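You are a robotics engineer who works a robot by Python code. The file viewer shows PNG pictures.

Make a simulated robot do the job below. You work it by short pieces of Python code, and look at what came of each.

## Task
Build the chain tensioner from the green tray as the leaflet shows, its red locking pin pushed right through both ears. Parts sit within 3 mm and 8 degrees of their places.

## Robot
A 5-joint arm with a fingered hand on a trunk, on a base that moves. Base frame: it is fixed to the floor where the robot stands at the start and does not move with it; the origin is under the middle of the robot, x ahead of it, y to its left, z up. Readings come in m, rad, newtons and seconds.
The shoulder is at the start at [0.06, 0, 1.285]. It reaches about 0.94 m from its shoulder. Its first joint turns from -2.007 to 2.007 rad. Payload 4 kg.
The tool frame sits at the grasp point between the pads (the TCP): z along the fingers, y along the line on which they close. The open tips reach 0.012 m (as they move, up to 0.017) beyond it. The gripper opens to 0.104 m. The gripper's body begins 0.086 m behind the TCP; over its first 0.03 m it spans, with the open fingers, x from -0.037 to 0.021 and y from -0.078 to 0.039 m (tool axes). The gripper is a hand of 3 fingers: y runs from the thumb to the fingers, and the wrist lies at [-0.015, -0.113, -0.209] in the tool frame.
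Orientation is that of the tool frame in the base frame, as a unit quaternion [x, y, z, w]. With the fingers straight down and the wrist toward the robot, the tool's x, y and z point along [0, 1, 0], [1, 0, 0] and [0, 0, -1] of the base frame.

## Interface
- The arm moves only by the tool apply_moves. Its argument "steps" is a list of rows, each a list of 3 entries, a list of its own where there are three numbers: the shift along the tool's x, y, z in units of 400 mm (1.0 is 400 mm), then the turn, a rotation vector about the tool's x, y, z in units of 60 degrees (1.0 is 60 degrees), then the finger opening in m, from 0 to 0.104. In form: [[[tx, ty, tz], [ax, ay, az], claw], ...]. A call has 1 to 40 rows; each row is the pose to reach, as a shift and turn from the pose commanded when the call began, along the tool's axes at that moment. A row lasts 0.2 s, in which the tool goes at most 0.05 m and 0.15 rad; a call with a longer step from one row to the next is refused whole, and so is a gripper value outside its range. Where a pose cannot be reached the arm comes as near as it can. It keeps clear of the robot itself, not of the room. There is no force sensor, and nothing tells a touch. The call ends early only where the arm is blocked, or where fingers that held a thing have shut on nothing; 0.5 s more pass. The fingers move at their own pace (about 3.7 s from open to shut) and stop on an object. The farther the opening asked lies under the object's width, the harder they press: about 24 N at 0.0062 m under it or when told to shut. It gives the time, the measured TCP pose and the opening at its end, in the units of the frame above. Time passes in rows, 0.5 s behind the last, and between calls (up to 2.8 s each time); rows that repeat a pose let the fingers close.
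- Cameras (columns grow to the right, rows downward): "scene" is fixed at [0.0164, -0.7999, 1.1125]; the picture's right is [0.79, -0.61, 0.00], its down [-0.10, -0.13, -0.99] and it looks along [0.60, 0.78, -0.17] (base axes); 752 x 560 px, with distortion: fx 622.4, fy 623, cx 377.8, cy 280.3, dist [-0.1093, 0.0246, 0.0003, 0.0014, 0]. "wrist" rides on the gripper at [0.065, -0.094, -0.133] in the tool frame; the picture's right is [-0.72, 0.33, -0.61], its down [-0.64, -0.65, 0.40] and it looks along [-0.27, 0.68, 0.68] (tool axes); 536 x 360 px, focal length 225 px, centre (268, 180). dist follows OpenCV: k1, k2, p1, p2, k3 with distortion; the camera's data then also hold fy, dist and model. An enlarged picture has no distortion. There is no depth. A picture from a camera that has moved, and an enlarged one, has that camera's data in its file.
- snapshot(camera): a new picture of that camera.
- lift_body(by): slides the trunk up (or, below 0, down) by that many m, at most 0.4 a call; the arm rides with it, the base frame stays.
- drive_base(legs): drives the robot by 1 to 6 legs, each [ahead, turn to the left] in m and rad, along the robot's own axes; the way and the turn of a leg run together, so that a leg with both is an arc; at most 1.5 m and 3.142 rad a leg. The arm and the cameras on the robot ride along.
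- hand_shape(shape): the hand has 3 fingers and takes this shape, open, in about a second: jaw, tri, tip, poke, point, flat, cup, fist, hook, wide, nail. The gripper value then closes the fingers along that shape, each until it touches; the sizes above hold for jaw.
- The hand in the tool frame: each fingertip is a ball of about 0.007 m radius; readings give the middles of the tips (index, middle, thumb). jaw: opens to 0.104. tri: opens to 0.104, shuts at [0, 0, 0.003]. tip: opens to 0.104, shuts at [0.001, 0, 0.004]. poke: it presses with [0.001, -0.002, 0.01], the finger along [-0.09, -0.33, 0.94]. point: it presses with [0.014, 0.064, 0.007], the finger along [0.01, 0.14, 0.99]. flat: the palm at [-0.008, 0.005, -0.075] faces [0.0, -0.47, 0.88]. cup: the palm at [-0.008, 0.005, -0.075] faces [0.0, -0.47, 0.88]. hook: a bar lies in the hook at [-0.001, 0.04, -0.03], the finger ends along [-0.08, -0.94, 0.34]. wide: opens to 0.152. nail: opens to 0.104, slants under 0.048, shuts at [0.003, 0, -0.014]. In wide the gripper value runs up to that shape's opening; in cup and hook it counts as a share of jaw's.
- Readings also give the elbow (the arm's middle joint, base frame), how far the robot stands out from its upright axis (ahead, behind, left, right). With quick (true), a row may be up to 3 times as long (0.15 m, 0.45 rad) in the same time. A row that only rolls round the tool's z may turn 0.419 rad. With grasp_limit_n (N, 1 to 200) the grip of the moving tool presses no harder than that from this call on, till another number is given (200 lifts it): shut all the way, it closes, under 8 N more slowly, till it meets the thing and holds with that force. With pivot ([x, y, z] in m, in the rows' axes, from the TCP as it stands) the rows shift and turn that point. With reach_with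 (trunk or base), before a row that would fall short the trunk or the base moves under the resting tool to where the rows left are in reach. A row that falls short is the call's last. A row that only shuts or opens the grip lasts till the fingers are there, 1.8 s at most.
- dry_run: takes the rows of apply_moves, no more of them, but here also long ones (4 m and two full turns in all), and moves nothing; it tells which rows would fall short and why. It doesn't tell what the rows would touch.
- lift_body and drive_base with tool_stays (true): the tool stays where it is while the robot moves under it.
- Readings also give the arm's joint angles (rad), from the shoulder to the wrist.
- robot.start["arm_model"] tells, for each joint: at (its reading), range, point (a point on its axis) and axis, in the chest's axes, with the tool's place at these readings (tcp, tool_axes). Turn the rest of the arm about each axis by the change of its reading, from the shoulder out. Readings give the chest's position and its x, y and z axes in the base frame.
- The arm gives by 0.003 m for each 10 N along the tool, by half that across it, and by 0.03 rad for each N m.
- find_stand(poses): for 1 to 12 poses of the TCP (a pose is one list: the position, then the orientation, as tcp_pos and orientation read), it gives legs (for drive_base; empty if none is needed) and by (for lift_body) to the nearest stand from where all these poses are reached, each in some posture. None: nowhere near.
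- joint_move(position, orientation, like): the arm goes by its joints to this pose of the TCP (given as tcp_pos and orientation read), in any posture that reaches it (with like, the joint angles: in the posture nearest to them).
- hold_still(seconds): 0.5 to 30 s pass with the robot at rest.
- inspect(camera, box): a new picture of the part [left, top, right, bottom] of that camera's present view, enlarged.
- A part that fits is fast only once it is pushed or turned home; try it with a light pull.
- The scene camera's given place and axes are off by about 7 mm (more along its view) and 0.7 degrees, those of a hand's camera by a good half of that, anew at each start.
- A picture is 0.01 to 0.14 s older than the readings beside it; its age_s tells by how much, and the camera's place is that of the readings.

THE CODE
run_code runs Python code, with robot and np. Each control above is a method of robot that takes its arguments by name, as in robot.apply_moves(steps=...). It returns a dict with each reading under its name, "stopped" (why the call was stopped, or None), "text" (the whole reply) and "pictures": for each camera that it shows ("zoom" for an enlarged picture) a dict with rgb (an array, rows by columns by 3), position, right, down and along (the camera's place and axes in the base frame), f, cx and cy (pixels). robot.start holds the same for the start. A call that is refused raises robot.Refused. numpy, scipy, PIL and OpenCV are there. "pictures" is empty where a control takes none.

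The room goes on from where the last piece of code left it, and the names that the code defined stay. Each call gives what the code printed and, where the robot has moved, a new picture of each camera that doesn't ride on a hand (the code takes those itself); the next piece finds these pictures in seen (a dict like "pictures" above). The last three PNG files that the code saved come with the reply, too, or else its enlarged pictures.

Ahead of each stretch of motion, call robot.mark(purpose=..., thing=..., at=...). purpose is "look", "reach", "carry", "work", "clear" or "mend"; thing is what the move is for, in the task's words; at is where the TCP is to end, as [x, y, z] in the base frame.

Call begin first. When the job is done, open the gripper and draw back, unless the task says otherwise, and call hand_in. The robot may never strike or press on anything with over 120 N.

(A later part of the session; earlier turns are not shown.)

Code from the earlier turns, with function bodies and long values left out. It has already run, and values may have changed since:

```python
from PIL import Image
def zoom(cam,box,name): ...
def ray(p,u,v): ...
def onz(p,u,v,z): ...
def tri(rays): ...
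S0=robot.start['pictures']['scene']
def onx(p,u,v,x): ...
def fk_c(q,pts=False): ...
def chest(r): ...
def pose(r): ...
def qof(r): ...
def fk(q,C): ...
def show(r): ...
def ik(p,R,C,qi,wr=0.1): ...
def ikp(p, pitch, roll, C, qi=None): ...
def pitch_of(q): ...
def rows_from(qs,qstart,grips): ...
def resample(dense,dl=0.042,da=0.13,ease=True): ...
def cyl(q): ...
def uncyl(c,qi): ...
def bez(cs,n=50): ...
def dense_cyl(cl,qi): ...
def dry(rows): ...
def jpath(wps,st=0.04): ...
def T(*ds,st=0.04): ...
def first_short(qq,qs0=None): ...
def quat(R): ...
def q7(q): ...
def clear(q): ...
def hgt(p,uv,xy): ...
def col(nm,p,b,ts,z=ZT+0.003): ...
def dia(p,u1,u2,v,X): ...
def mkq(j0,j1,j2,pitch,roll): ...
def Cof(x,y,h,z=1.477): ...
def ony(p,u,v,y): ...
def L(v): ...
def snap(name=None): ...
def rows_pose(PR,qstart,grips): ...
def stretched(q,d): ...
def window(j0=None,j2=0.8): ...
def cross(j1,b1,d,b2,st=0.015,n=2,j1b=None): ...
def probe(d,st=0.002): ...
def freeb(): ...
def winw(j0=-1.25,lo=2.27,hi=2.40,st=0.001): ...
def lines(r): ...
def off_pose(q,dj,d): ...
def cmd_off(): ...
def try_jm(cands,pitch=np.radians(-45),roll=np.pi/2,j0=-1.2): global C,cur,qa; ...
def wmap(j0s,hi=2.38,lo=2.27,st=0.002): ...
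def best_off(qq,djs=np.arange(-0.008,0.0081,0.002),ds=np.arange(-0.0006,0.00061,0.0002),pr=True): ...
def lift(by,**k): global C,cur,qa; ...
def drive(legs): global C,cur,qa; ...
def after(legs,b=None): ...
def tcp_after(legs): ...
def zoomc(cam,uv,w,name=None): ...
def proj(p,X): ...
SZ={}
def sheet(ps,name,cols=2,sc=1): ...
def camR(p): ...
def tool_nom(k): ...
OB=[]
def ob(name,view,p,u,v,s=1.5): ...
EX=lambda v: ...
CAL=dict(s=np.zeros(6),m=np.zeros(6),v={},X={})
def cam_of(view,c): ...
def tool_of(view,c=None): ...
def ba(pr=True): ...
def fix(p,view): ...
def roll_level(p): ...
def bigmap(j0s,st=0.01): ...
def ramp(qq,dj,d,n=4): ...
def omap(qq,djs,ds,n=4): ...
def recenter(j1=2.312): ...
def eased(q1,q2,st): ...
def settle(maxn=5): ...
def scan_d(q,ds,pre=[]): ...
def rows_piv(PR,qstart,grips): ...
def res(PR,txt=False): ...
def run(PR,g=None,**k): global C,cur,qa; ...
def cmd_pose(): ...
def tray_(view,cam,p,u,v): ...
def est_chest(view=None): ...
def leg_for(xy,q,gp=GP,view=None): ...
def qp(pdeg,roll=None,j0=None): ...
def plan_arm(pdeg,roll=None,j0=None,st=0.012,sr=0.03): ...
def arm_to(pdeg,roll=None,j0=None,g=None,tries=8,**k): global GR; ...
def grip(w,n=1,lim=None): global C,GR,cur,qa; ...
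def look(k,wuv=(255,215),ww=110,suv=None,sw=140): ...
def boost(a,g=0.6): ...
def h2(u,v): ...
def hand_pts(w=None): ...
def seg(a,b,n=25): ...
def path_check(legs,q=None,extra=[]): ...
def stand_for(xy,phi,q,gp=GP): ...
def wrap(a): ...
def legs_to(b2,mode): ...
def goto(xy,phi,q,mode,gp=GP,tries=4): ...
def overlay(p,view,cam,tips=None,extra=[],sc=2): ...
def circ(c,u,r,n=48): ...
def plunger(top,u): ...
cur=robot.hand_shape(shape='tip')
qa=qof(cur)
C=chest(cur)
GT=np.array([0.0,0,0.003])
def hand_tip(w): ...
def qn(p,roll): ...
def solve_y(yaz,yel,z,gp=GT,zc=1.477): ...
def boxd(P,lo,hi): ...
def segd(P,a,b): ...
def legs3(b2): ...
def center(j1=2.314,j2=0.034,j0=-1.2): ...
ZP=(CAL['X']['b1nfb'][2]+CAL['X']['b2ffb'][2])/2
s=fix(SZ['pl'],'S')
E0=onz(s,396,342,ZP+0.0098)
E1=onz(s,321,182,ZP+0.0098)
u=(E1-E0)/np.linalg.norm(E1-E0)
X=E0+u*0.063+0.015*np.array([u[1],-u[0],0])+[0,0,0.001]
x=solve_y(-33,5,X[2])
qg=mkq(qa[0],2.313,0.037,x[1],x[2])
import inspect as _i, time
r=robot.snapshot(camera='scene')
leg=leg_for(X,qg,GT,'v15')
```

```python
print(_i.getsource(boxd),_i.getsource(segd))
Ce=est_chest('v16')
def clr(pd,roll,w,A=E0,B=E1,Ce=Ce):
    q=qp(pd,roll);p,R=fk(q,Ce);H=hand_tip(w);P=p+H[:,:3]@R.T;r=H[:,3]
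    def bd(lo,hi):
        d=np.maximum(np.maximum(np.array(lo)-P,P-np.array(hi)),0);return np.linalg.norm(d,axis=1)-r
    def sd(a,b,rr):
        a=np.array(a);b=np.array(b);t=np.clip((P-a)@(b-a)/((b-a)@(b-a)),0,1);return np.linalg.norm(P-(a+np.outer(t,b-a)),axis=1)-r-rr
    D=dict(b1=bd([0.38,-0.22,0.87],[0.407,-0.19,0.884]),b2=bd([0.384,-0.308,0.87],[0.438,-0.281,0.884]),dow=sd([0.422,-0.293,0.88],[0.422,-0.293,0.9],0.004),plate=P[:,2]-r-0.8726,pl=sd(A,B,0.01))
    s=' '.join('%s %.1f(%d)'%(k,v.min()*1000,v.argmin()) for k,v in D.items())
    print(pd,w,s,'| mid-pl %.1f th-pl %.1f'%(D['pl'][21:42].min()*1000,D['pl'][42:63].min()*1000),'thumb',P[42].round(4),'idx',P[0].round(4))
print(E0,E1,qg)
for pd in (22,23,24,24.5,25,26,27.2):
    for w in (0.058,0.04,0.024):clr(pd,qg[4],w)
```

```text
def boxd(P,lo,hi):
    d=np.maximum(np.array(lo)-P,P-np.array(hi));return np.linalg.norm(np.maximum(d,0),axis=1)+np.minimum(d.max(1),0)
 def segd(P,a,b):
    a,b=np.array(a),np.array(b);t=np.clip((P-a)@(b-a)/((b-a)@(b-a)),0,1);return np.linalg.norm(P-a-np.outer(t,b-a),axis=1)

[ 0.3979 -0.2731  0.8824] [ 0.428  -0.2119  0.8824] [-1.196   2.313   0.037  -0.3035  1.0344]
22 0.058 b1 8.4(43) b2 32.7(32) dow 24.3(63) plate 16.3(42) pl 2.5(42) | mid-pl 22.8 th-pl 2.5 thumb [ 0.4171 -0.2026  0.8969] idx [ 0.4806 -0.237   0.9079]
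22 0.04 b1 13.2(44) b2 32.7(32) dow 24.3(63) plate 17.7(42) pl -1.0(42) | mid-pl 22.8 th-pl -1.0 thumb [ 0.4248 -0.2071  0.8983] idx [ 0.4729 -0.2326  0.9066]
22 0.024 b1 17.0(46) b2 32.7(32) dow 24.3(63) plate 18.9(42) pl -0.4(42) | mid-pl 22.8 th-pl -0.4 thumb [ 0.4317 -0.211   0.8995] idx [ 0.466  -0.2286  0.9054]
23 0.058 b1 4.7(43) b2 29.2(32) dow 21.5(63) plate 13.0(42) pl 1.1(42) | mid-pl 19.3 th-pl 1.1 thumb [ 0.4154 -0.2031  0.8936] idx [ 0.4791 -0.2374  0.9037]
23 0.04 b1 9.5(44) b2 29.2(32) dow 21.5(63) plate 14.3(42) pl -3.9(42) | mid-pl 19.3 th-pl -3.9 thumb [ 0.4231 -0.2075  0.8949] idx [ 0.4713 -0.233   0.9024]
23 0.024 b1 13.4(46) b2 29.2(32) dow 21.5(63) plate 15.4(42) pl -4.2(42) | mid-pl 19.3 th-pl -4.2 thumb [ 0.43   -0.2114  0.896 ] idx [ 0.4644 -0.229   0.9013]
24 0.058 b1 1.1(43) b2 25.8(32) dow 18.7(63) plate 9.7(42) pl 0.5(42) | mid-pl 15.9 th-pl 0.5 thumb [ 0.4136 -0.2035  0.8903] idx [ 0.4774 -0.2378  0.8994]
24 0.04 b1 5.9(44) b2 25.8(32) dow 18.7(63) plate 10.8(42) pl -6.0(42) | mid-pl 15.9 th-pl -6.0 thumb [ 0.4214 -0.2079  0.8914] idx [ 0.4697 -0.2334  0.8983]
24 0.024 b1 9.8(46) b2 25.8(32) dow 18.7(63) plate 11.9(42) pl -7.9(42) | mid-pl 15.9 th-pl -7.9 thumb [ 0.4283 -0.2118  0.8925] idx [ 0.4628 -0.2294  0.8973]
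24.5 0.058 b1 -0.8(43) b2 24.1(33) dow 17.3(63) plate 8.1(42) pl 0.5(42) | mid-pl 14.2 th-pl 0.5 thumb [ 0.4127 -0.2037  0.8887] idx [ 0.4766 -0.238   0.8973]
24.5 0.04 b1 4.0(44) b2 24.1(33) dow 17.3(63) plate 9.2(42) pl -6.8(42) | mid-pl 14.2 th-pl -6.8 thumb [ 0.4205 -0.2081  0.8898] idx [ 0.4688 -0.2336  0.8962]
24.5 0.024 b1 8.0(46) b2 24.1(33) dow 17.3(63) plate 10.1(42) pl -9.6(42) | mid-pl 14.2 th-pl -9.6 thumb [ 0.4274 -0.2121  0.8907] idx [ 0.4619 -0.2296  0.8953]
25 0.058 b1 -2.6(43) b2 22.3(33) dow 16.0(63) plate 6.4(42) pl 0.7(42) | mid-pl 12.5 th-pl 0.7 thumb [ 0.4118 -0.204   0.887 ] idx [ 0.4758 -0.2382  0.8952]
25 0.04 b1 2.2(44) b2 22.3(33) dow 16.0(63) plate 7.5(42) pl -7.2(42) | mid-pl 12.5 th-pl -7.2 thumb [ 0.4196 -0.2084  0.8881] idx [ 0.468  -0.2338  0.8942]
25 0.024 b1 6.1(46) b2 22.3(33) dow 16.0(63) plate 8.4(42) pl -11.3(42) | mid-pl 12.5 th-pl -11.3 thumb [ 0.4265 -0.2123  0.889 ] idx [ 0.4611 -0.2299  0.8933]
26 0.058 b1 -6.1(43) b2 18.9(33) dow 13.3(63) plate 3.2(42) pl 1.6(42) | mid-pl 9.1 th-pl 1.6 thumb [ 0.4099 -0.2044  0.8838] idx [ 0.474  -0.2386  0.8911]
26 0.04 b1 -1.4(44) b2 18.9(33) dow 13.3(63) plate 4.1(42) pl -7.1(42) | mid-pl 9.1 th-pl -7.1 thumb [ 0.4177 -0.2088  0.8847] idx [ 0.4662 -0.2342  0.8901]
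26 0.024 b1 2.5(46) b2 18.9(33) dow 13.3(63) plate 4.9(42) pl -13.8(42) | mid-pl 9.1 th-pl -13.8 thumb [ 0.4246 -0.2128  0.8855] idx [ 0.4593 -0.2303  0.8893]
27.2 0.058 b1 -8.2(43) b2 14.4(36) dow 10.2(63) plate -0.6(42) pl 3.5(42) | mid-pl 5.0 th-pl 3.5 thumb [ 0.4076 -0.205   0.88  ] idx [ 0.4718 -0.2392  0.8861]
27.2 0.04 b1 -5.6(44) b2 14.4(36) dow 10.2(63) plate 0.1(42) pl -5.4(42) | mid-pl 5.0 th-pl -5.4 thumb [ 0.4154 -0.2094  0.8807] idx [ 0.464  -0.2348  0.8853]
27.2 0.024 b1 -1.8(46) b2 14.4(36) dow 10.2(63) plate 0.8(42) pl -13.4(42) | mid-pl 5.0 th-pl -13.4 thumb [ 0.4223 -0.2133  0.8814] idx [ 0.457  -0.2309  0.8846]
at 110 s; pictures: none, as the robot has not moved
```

```python
arm_to(23.8,qg[4])
o=look('v17',wuv=(270,250),ww=180)
print(pose(cur)[0],fk(qa,C)[0],tool_of('v17')[0])
```

```text
rows 6 ok dj -0.004..0.000 bad 0 want -0.0021 use -0.0020 d -0.00031
[-1.196  2.314  0.035 -0.37   1.042] pitch 23.4 [0.4461, -0.2242, 0.8993] 0.0585 []
[ 0.4461 -0.2242  0.8993] [ 0.4459 -0.2223  0.9   ] [ 0.445  -0.2227  0.9   ]
at 111 s; pictures: scene, a.png, b.png, c.png
```

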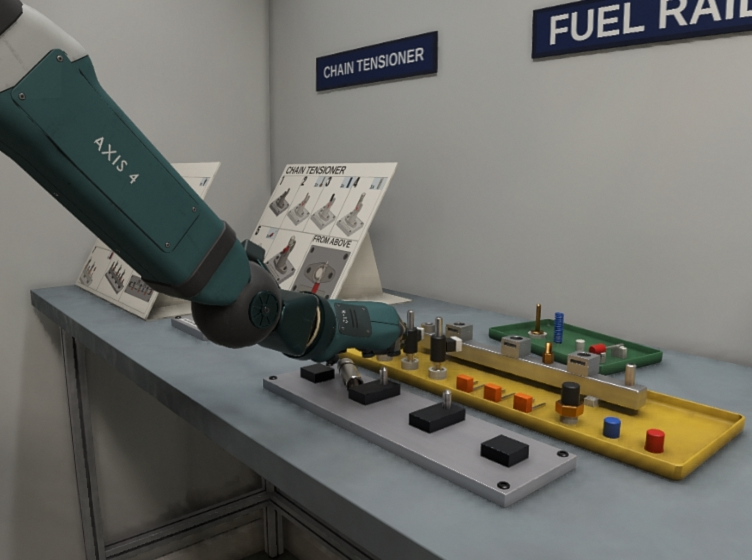

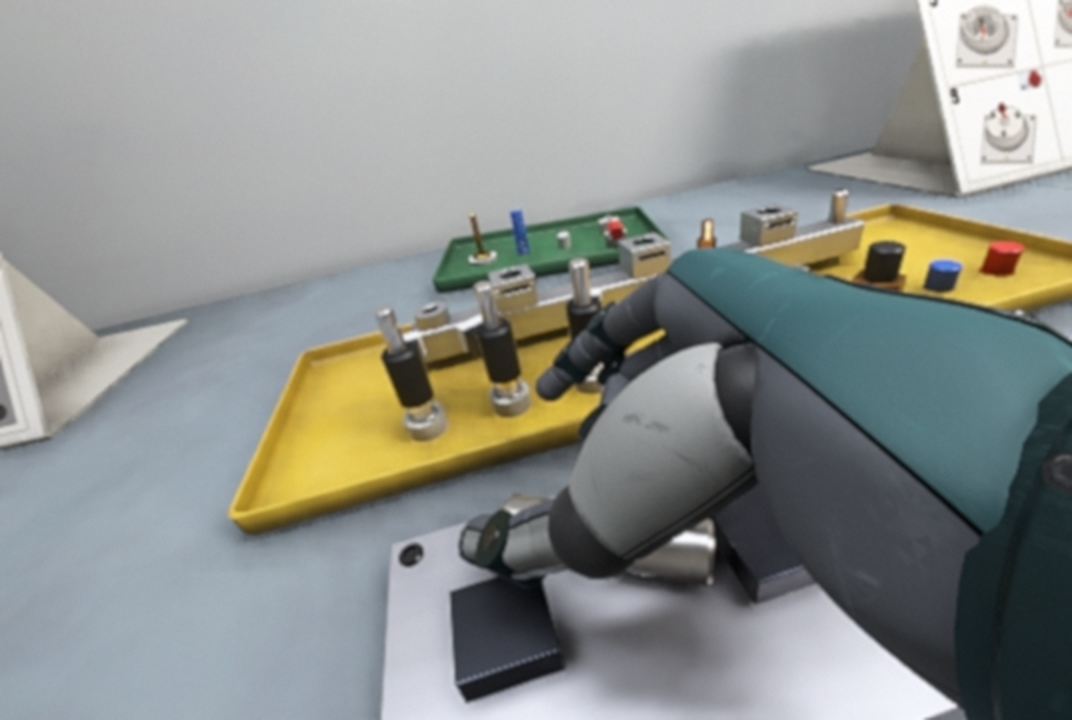

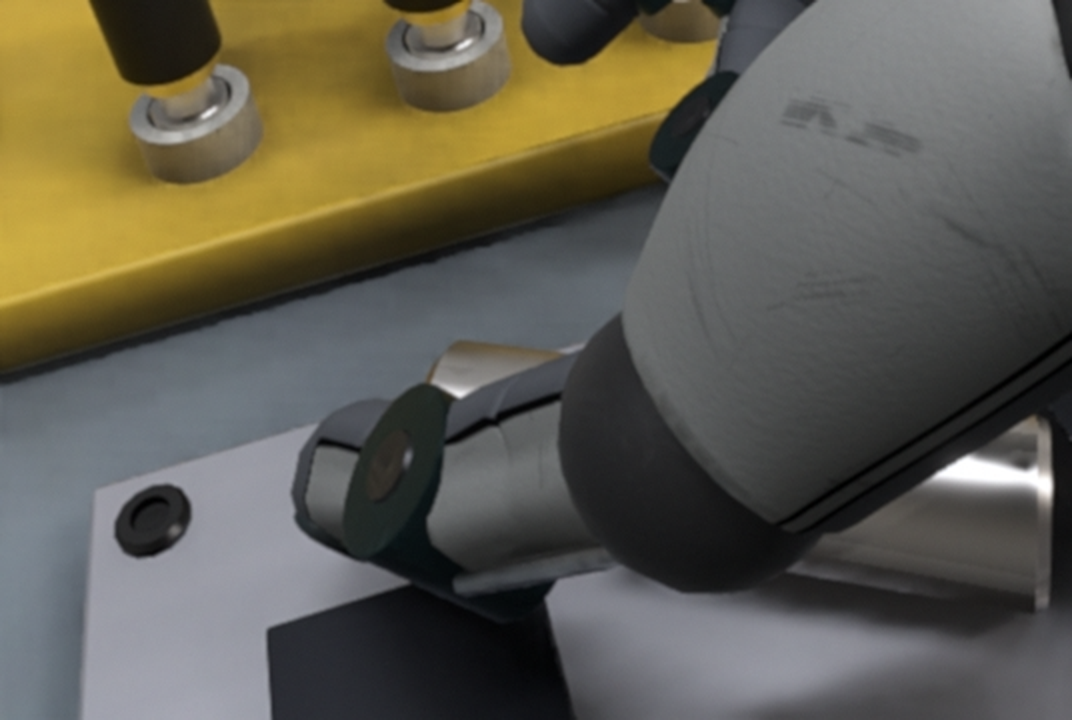

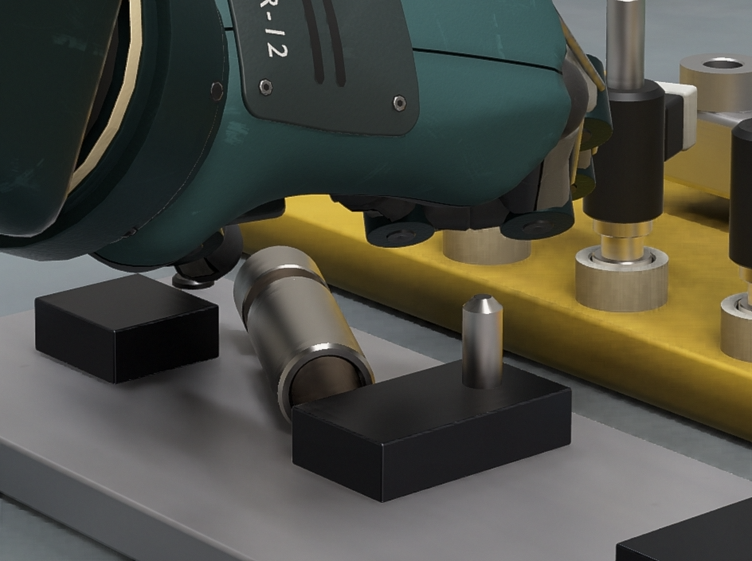

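```python
def blk(lo,hi):
    return [np.array([[lo[0],lo[1],z],[hi[0],lo[1],z],[hi[0],hi[1],z],[lo[0],hi[1],z],[lo[0],lo[1],z]]) for z in (lo[2],hi[2])]
ex=plunger(E1,u)+blk([0.38,-0.22,0.8726],[0.407,-0.19,0.884])
Image.fromarray(overlay(o['wz'],'v17','w',extra=ex)).save('a.png')
Image.fromarray(overlay(o['s'],'v17','s',extra=ex)).save('b.png')
pt,Rt=tool_of('v17');print(Rt.T@(E1-pt),Rt.T@(E0-pt),Rt.T@u)
```

```text
[-0.0114 -0.0222  0.0096] [-0.0527 -0.0176 -0.0445] [ 0.6052 -0.0676  0.7932]
at 111 s; pictures: a.png, b.png
```

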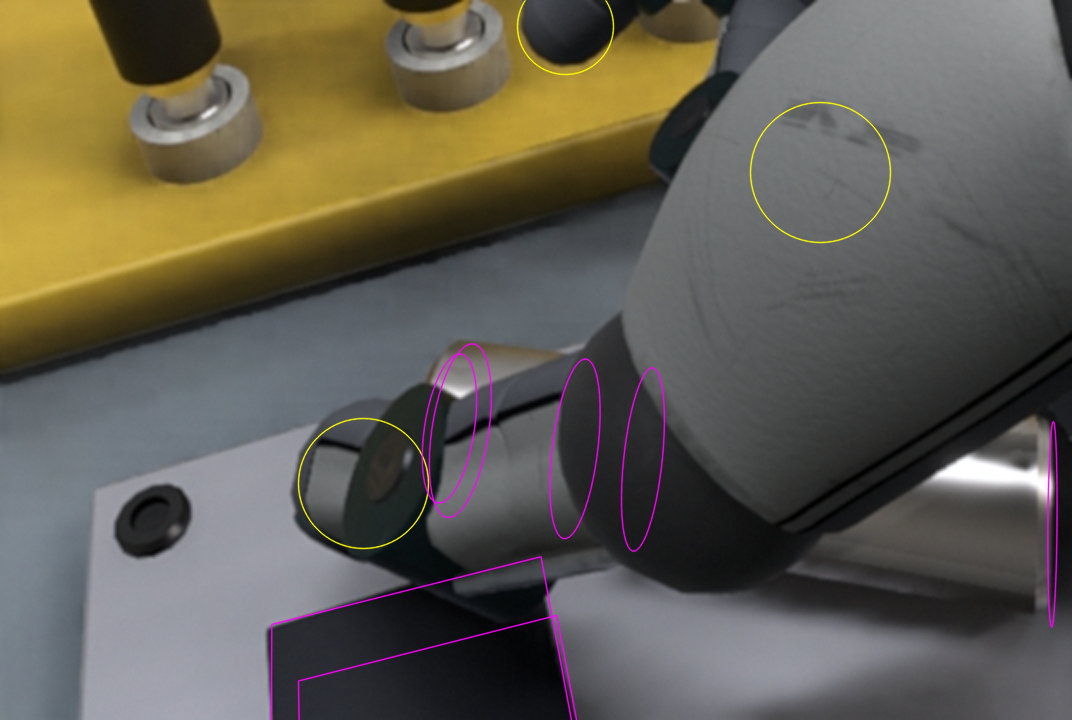

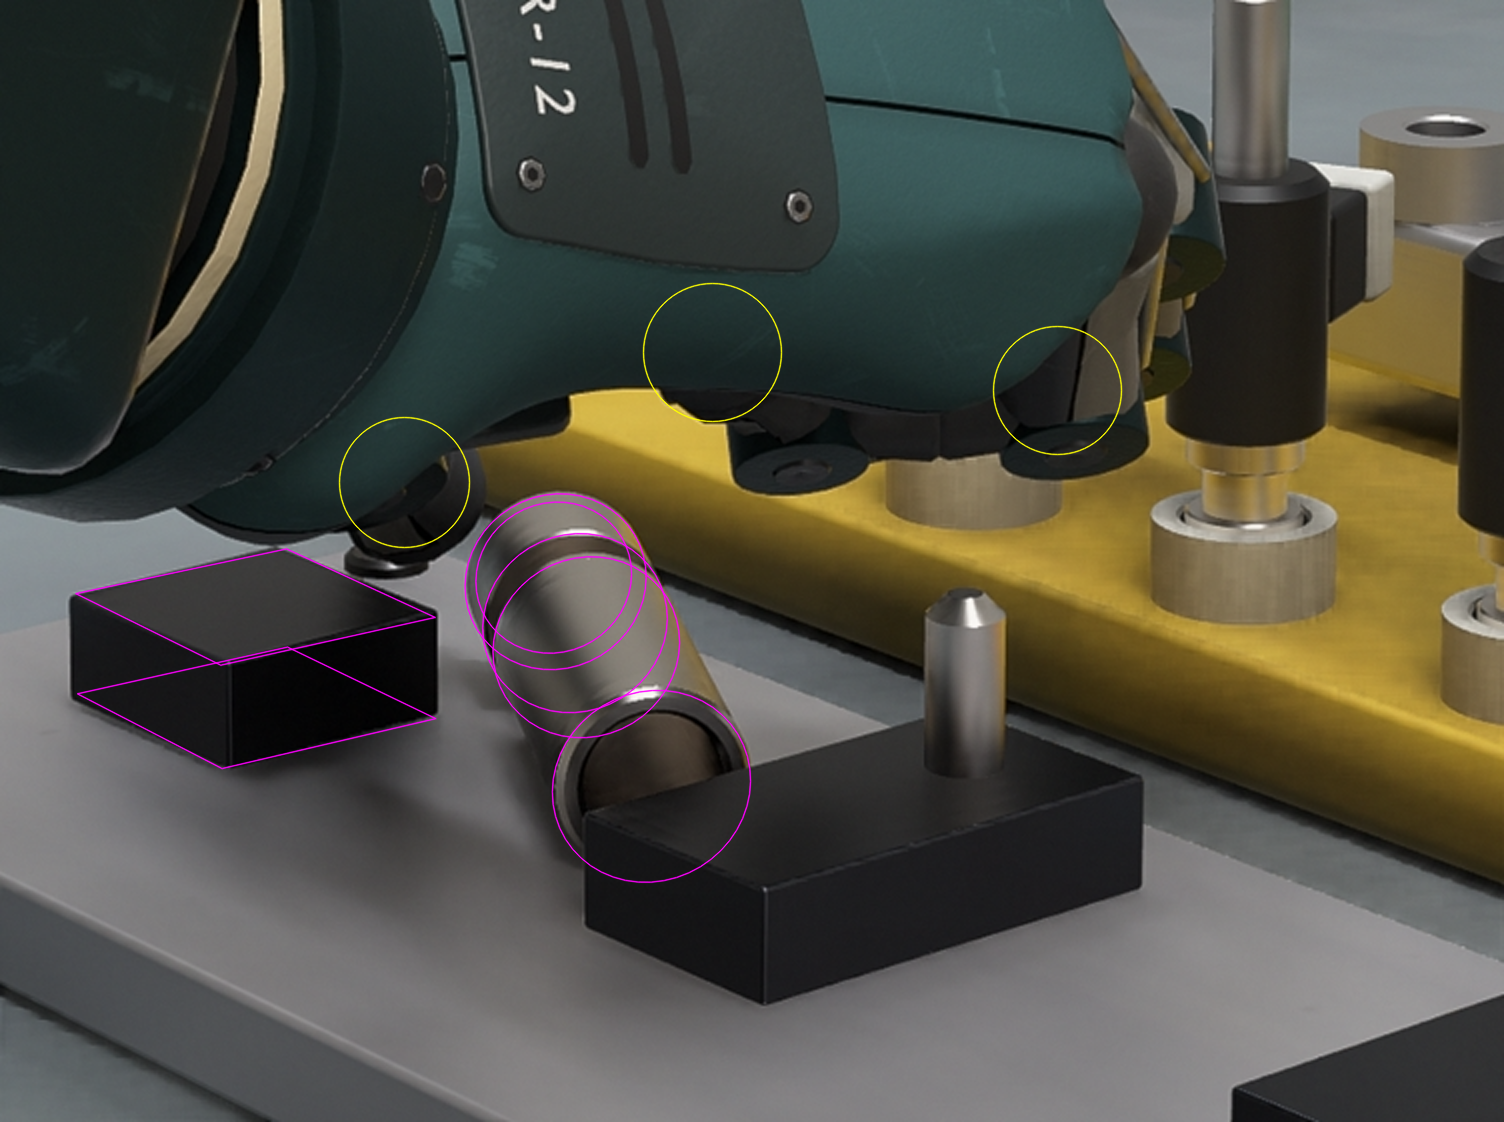

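```python
X2=X-0.0045*u
leg=leg_for(X2,qg,GT,'v17');print(leg)
drive([leg])
arm_to(24.6,qg[4])
o=look('v18',wuv=(270,250),ww=180)
pt,Rt=tool_of('v18');th=pt+Rt@np.array(cur['fingertips'][2]);print('thumb',th,'along',(th-E1)@u)
Image.fromarray(overlay(o['wz'],'v18','w',extra=ex)).save('b.png')
```

```text
error radial -0.0032 left -0.0040  z 0.8835
[-0.0079 -0.0155]
drive [-0.2796, -0.3791, -0.967] [-1.196  2.306  0.052 -0.379  1.042] [0.4446, -0.2293, 0.8996] [] dt 0.8
  rows 2 ok dj -0.012..0.006 bad 0 want -0.0012 use -0.0012 d -0.00056
[-1.196  2.316  0.03  -0.347  1.038] pitch 24.5 [0.4436, -0.229, 0.8966] 0.0575 []
thumb [ 0.4135 -0.2075  0.8932] along -0.0024308129647740524
at 113 s; pictures: scene, a.png, c.png, b.png
```

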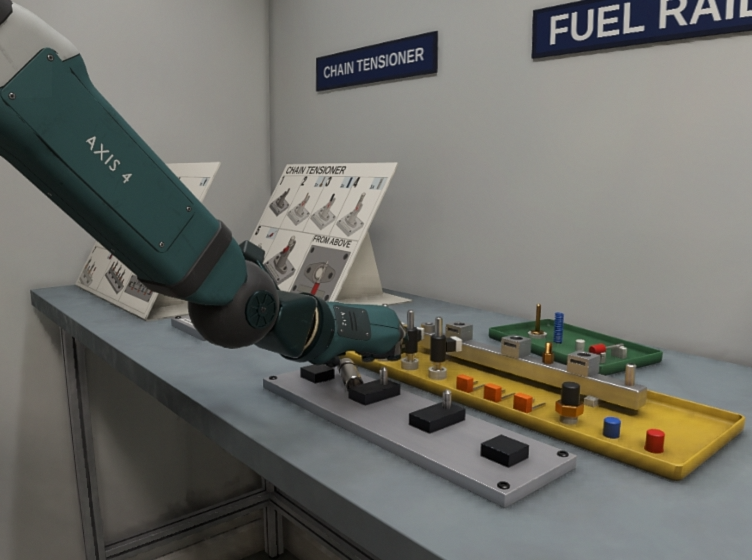

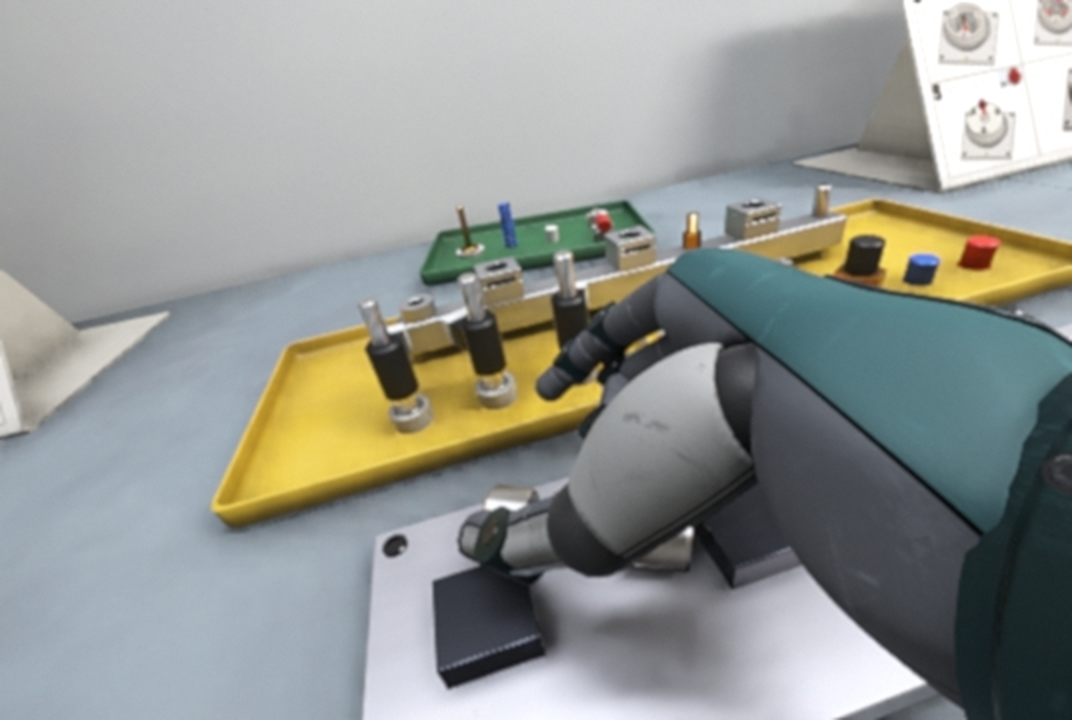

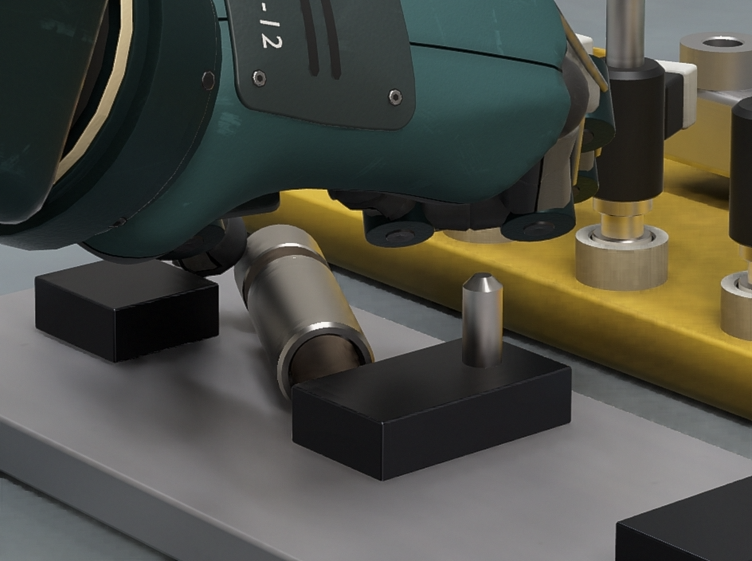

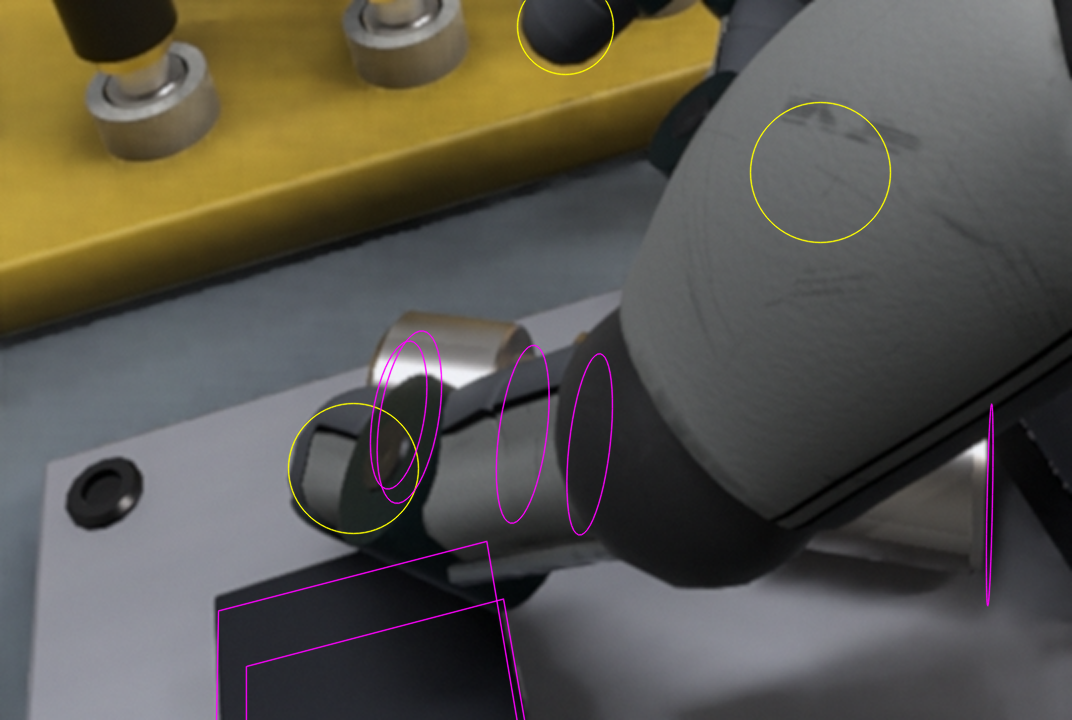

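```python
print(cur['fingertips'])
grip(0.042,2,3)
o=look('v19',wuv=(270,250),ww=180)
pt,Rt=tool_of('v19');th=pt+Rt@np.array(cur['fingertips'][2]);print('thumb',th,'along',(th-E1)@u)
Image.fromarray(overlay(o['wz'],'v19','w',extra=ex)).save('b.png')
```

```text
[[-0.0009, 0.0363, 0.0039], [-0.0093, -0.0042, -0.0477], [0.0014, -0.0361, 0.003]]
grip 0.0421 [[-0.0002, 0.0271, 0.0038], [-0.0093, -0.0042, -0.0477], [-0.0002, -0.03, 0.0042]] [-1.196  2.313  0.04  -0.353  1.038] [0.441, -0.2282, 0.8943] [] 114.3
thumb [ 0.4178 -0.2107  0.8895] along -0.003373294135945595
at 114 s; pictures: scene, a.png, c.png, b.png
```

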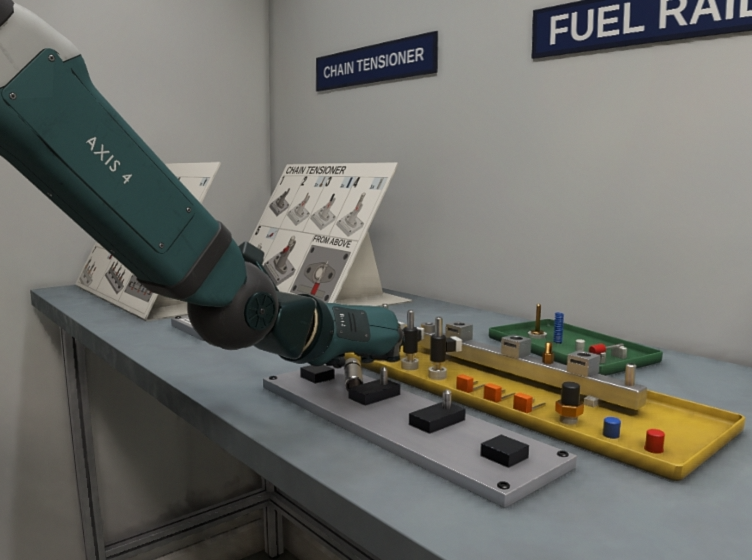

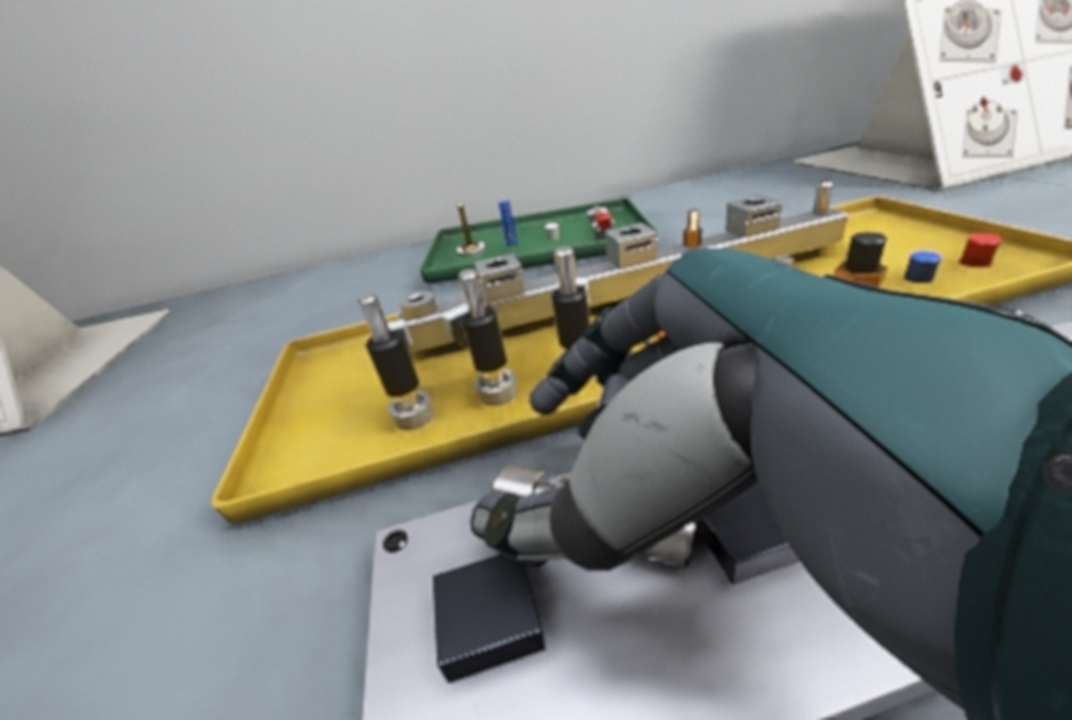

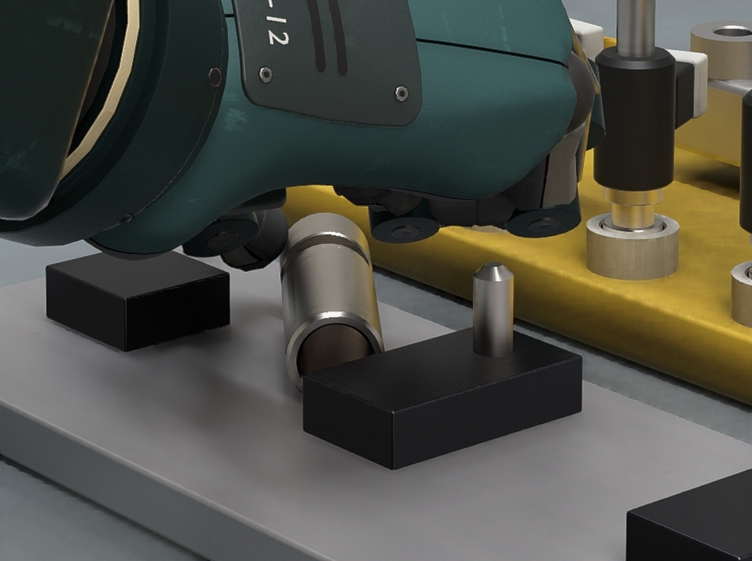

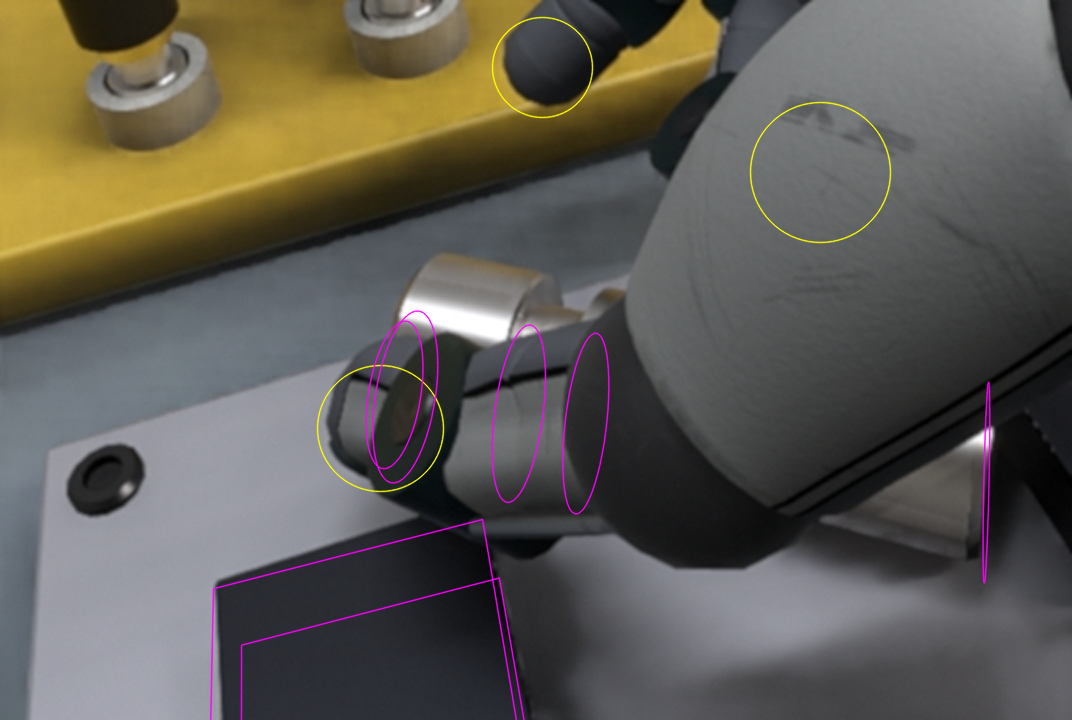

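```python
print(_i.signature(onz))
sf=fix(o['s'],'S')
A=onz(sf,334,358.5,0.8824);B=onz(sf,328,252,0.8824);print(A,B,np.linalg.norm(B-A),np.degrees(np.arctan2(*(B-A)[1::-1])))
u=(B-A)/np.linalg.norm(B-A);E0=A;E1=A+0.069*u
ex=plunger(E1,u)+blk([0.38,-0.22,0.8726],[0.407,-0.19,0.884])
Image.fromarray(overlay(o['wz'],'v19','w',extra=ex)).save('a.png')
Image.fromarray(overlay(o['s'],'v19','s',extra=ex)).save('b.png')
Ce=est_chest('v19');nrm=np.array([u[1],-u[0],0])
print('pitch',np.degrees(pitch_of(qa)))
for pd in (24.5,25.5,26,26.5,27.2):
    for w in (0.042,0.03,0.02):clr(pd,qg[4],w,E0,E1,Ce)
    p,R=fk(qp(pd,qg[4]),Ce);g=p+R@GT;print('   pinch',g,'along',(g-E1)@u,'right',(g-E1)@nrm,'y.u',R[:,1]@u)
```

```text
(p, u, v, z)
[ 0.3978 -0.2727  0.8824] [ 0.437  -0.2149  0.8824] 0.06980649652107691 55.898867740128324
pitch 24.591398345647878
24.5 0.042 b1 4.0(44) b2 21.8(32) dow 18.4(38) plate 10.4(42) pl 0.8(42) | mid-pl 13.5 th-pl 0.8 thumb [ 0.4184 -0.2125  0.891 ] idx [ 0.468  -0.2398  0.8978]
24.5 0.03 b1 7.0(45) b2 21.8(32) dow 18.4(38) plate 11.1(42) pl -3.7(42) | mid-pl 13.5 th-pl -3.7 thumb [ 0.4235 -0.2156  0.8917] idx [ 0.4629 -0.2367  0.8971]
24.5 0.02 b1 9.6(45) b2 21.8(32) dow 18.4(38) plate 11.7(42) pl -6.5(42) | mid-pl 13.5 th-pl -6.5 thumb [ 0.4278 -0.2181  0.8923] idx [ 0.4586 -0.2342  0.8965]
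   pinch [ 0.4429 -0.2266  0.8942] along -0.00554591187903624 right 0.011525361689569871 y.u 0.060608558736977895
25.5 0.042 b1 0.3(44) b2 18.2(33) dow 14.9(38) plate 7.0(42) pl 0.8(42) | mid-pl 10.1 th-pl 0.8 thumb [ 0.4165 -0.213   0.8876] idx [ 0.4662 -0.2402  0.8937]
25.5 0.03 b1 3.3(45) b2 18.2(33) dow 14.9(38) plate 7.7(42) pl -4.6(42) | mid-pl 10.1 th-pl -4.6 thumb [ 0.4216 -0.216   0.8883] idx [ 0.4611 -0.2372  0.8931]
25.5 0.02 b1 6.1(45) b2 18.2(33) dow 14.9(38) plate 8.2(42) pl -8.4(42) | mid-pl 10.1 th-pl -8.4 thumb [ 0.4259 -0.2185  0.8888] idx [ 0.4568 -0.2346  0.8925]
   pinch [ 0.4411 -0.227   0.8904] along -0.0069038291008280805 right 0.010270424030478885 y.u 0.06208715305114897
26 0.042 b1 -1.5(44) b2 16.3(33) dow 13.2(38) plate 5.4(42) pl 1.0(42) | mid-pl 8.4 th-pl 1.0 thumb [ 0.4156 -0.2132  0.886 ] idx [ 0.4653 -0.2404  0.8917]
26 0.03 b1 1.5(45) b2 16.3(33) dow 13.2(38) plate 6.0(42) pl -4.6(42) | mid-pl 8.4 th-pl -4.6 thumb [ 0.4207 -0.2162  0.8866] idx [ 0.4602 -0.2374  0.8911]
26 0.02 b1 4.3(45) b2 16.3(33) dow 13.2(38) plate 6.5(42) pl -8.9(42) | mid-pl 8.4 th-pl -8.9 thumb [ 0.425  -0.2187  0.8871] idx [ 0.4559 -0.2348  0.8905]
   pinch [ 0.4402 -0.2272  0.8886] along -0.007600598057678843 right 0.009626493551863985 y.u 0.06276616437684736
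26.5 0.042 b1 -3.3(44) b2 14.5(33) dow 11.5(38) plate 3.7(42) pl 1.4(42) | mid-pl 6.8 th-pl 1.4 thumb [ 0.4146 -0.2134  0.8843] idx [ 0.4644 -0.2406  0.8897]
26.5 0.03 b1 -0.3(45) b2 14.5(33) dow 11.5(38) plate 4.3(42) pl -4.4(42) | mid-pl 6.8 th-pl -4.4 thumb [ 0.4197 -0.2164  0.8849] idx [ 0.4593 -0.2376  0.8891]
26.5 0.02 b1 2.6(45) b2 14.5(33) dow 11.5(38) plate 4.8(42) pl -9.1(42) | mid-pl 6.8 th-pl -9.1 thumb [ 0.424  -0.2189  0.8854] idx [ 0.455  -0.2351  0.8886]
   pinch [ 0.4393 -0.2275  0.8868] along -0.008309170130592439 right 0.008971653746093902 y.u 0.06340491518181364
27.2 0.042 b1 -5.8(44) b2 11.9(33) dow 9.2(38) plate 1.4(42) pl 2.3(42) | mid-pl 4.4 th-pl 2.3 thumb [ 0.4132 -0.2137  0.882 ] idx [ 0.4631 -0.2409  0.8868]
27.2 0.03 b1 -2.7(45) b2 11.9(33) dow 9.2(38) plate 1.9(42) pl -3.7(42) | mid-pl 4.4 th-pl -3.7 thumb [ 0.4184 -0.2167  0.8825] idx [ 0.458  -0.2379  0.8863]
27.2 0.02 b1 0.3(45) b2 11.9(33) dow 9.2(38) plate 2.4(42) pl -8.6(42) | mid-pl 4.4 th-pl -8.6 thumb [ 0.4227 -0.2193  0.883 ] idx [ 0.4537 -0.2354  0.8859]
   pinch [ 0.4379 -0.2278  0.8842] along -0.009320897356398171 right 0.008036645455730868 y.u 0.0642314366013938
at 114 s; pictures: a.png, b.png
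```

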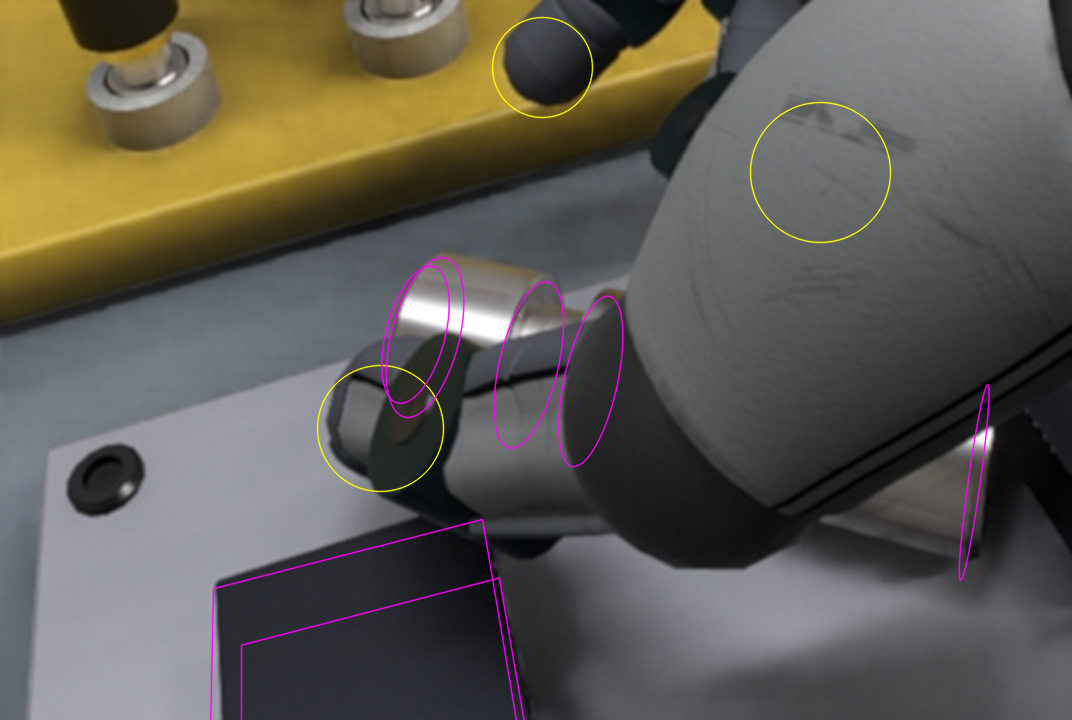

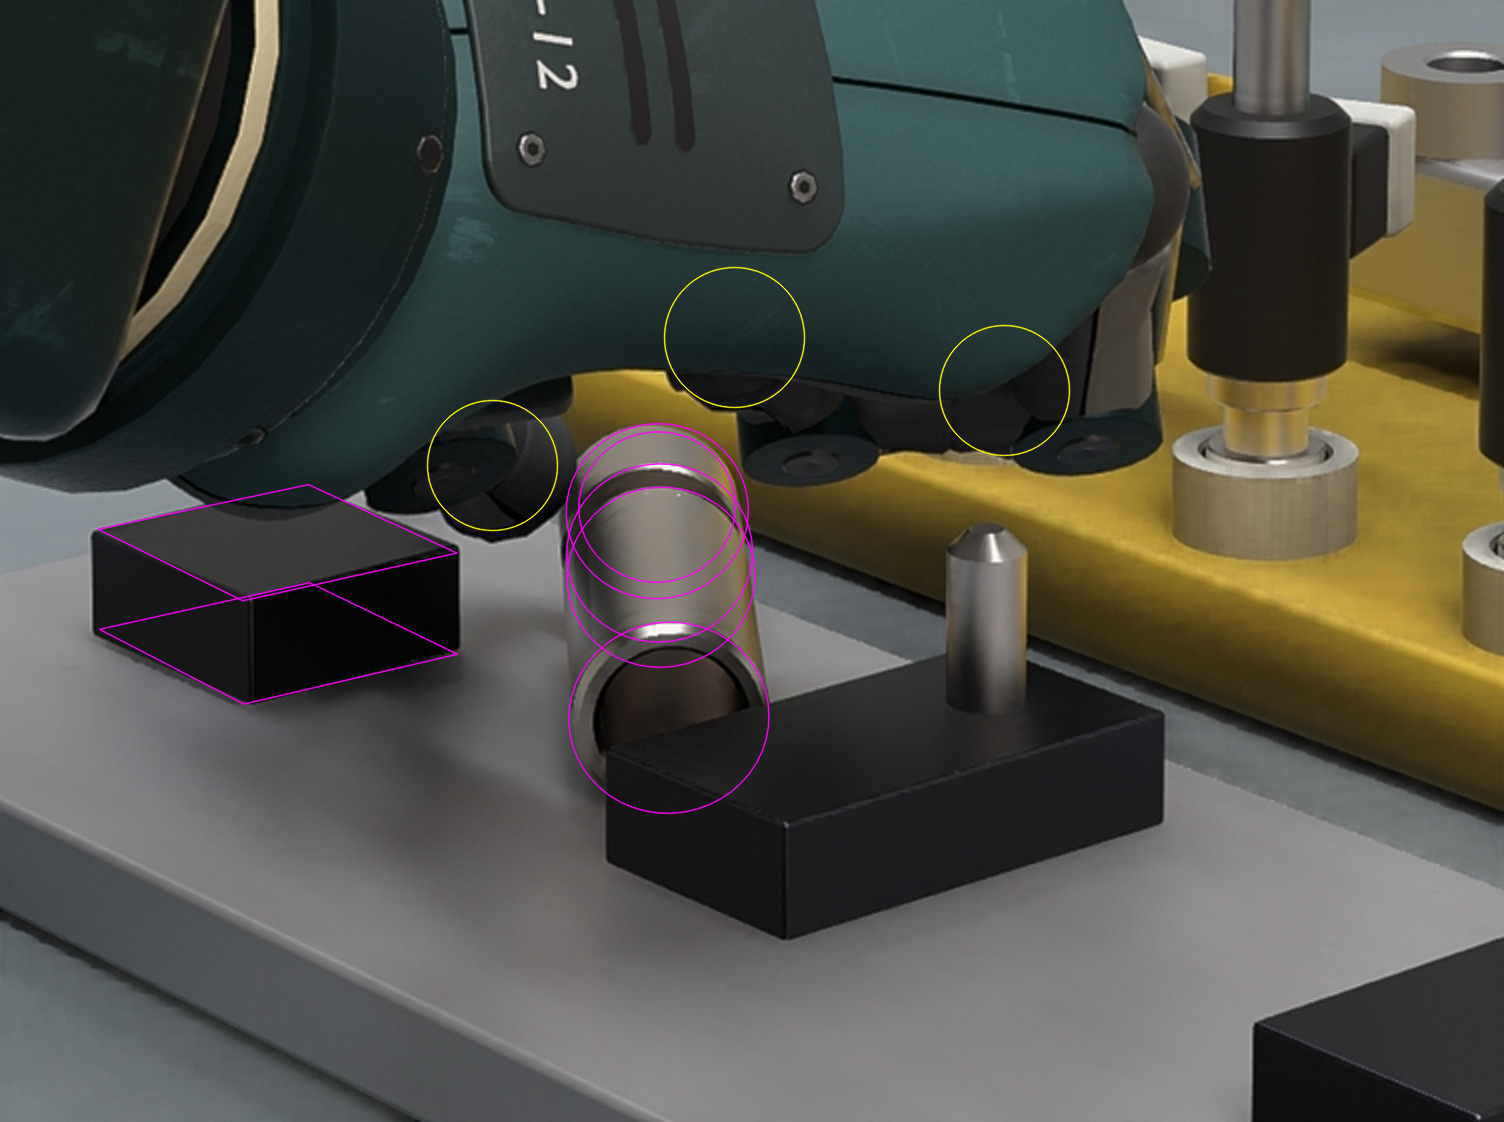

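```python
grip(0.027,1)
arm_to(26.4,qg[4])
def pl_view(k,wuv=(280,235),ww=150):
    global o
    o=look(k,wuv=wuv,ww=ww,suv=proj(fix(S0,'S'),np.array([0.42,-0.245,0.9])),sw=130)
    pt,Rt=tool_of(k)
    for n,t in zip(('idx','mid','thumb'),cur['fingertips']):print(n,t,pt+Rt@np.array(t))
    Image.fromarray(overlay(o['wz'],k,'w',extra=[])).save('b.png')
    Image.fromarray(overlay(o['s'],k,'s',extra=[])).save('c.png')
pl_view('v20')
```

```text
grip 0.0243 [[-0.0003, 0.0212, 0.004], [-0.0083, -0.0037, -0.0514], [-0.0003, -0.0214, 0.0039]] [-1.196  2.313  0.04  -0.353  1.038] [0.441, -0.2282, 0.8944] [] 115.8
  rows 3 ok dj -0.012..0.007 bad 0 want -0.0021 use -0.0021 d -0.00019
[-1.194  2.293  0.072 -0.34   1.031] pitch 26.0 [0.4406, -0.2288, 0.8891] 0.0246 []
idx [-0.0003, 0.0212, 0.004] [ 0.4603 -0.2373  0.8901]
mid [-0.0088, -0.0037, -0.0476] [ 0.4135 -0.2625  0.9132]
thumb [-0.0002, -0.0224, 0.0031] [ 0.4226 -0.2158  0.8861]
at 118 s; pictures: scene, a.png, b.png, c.png
```

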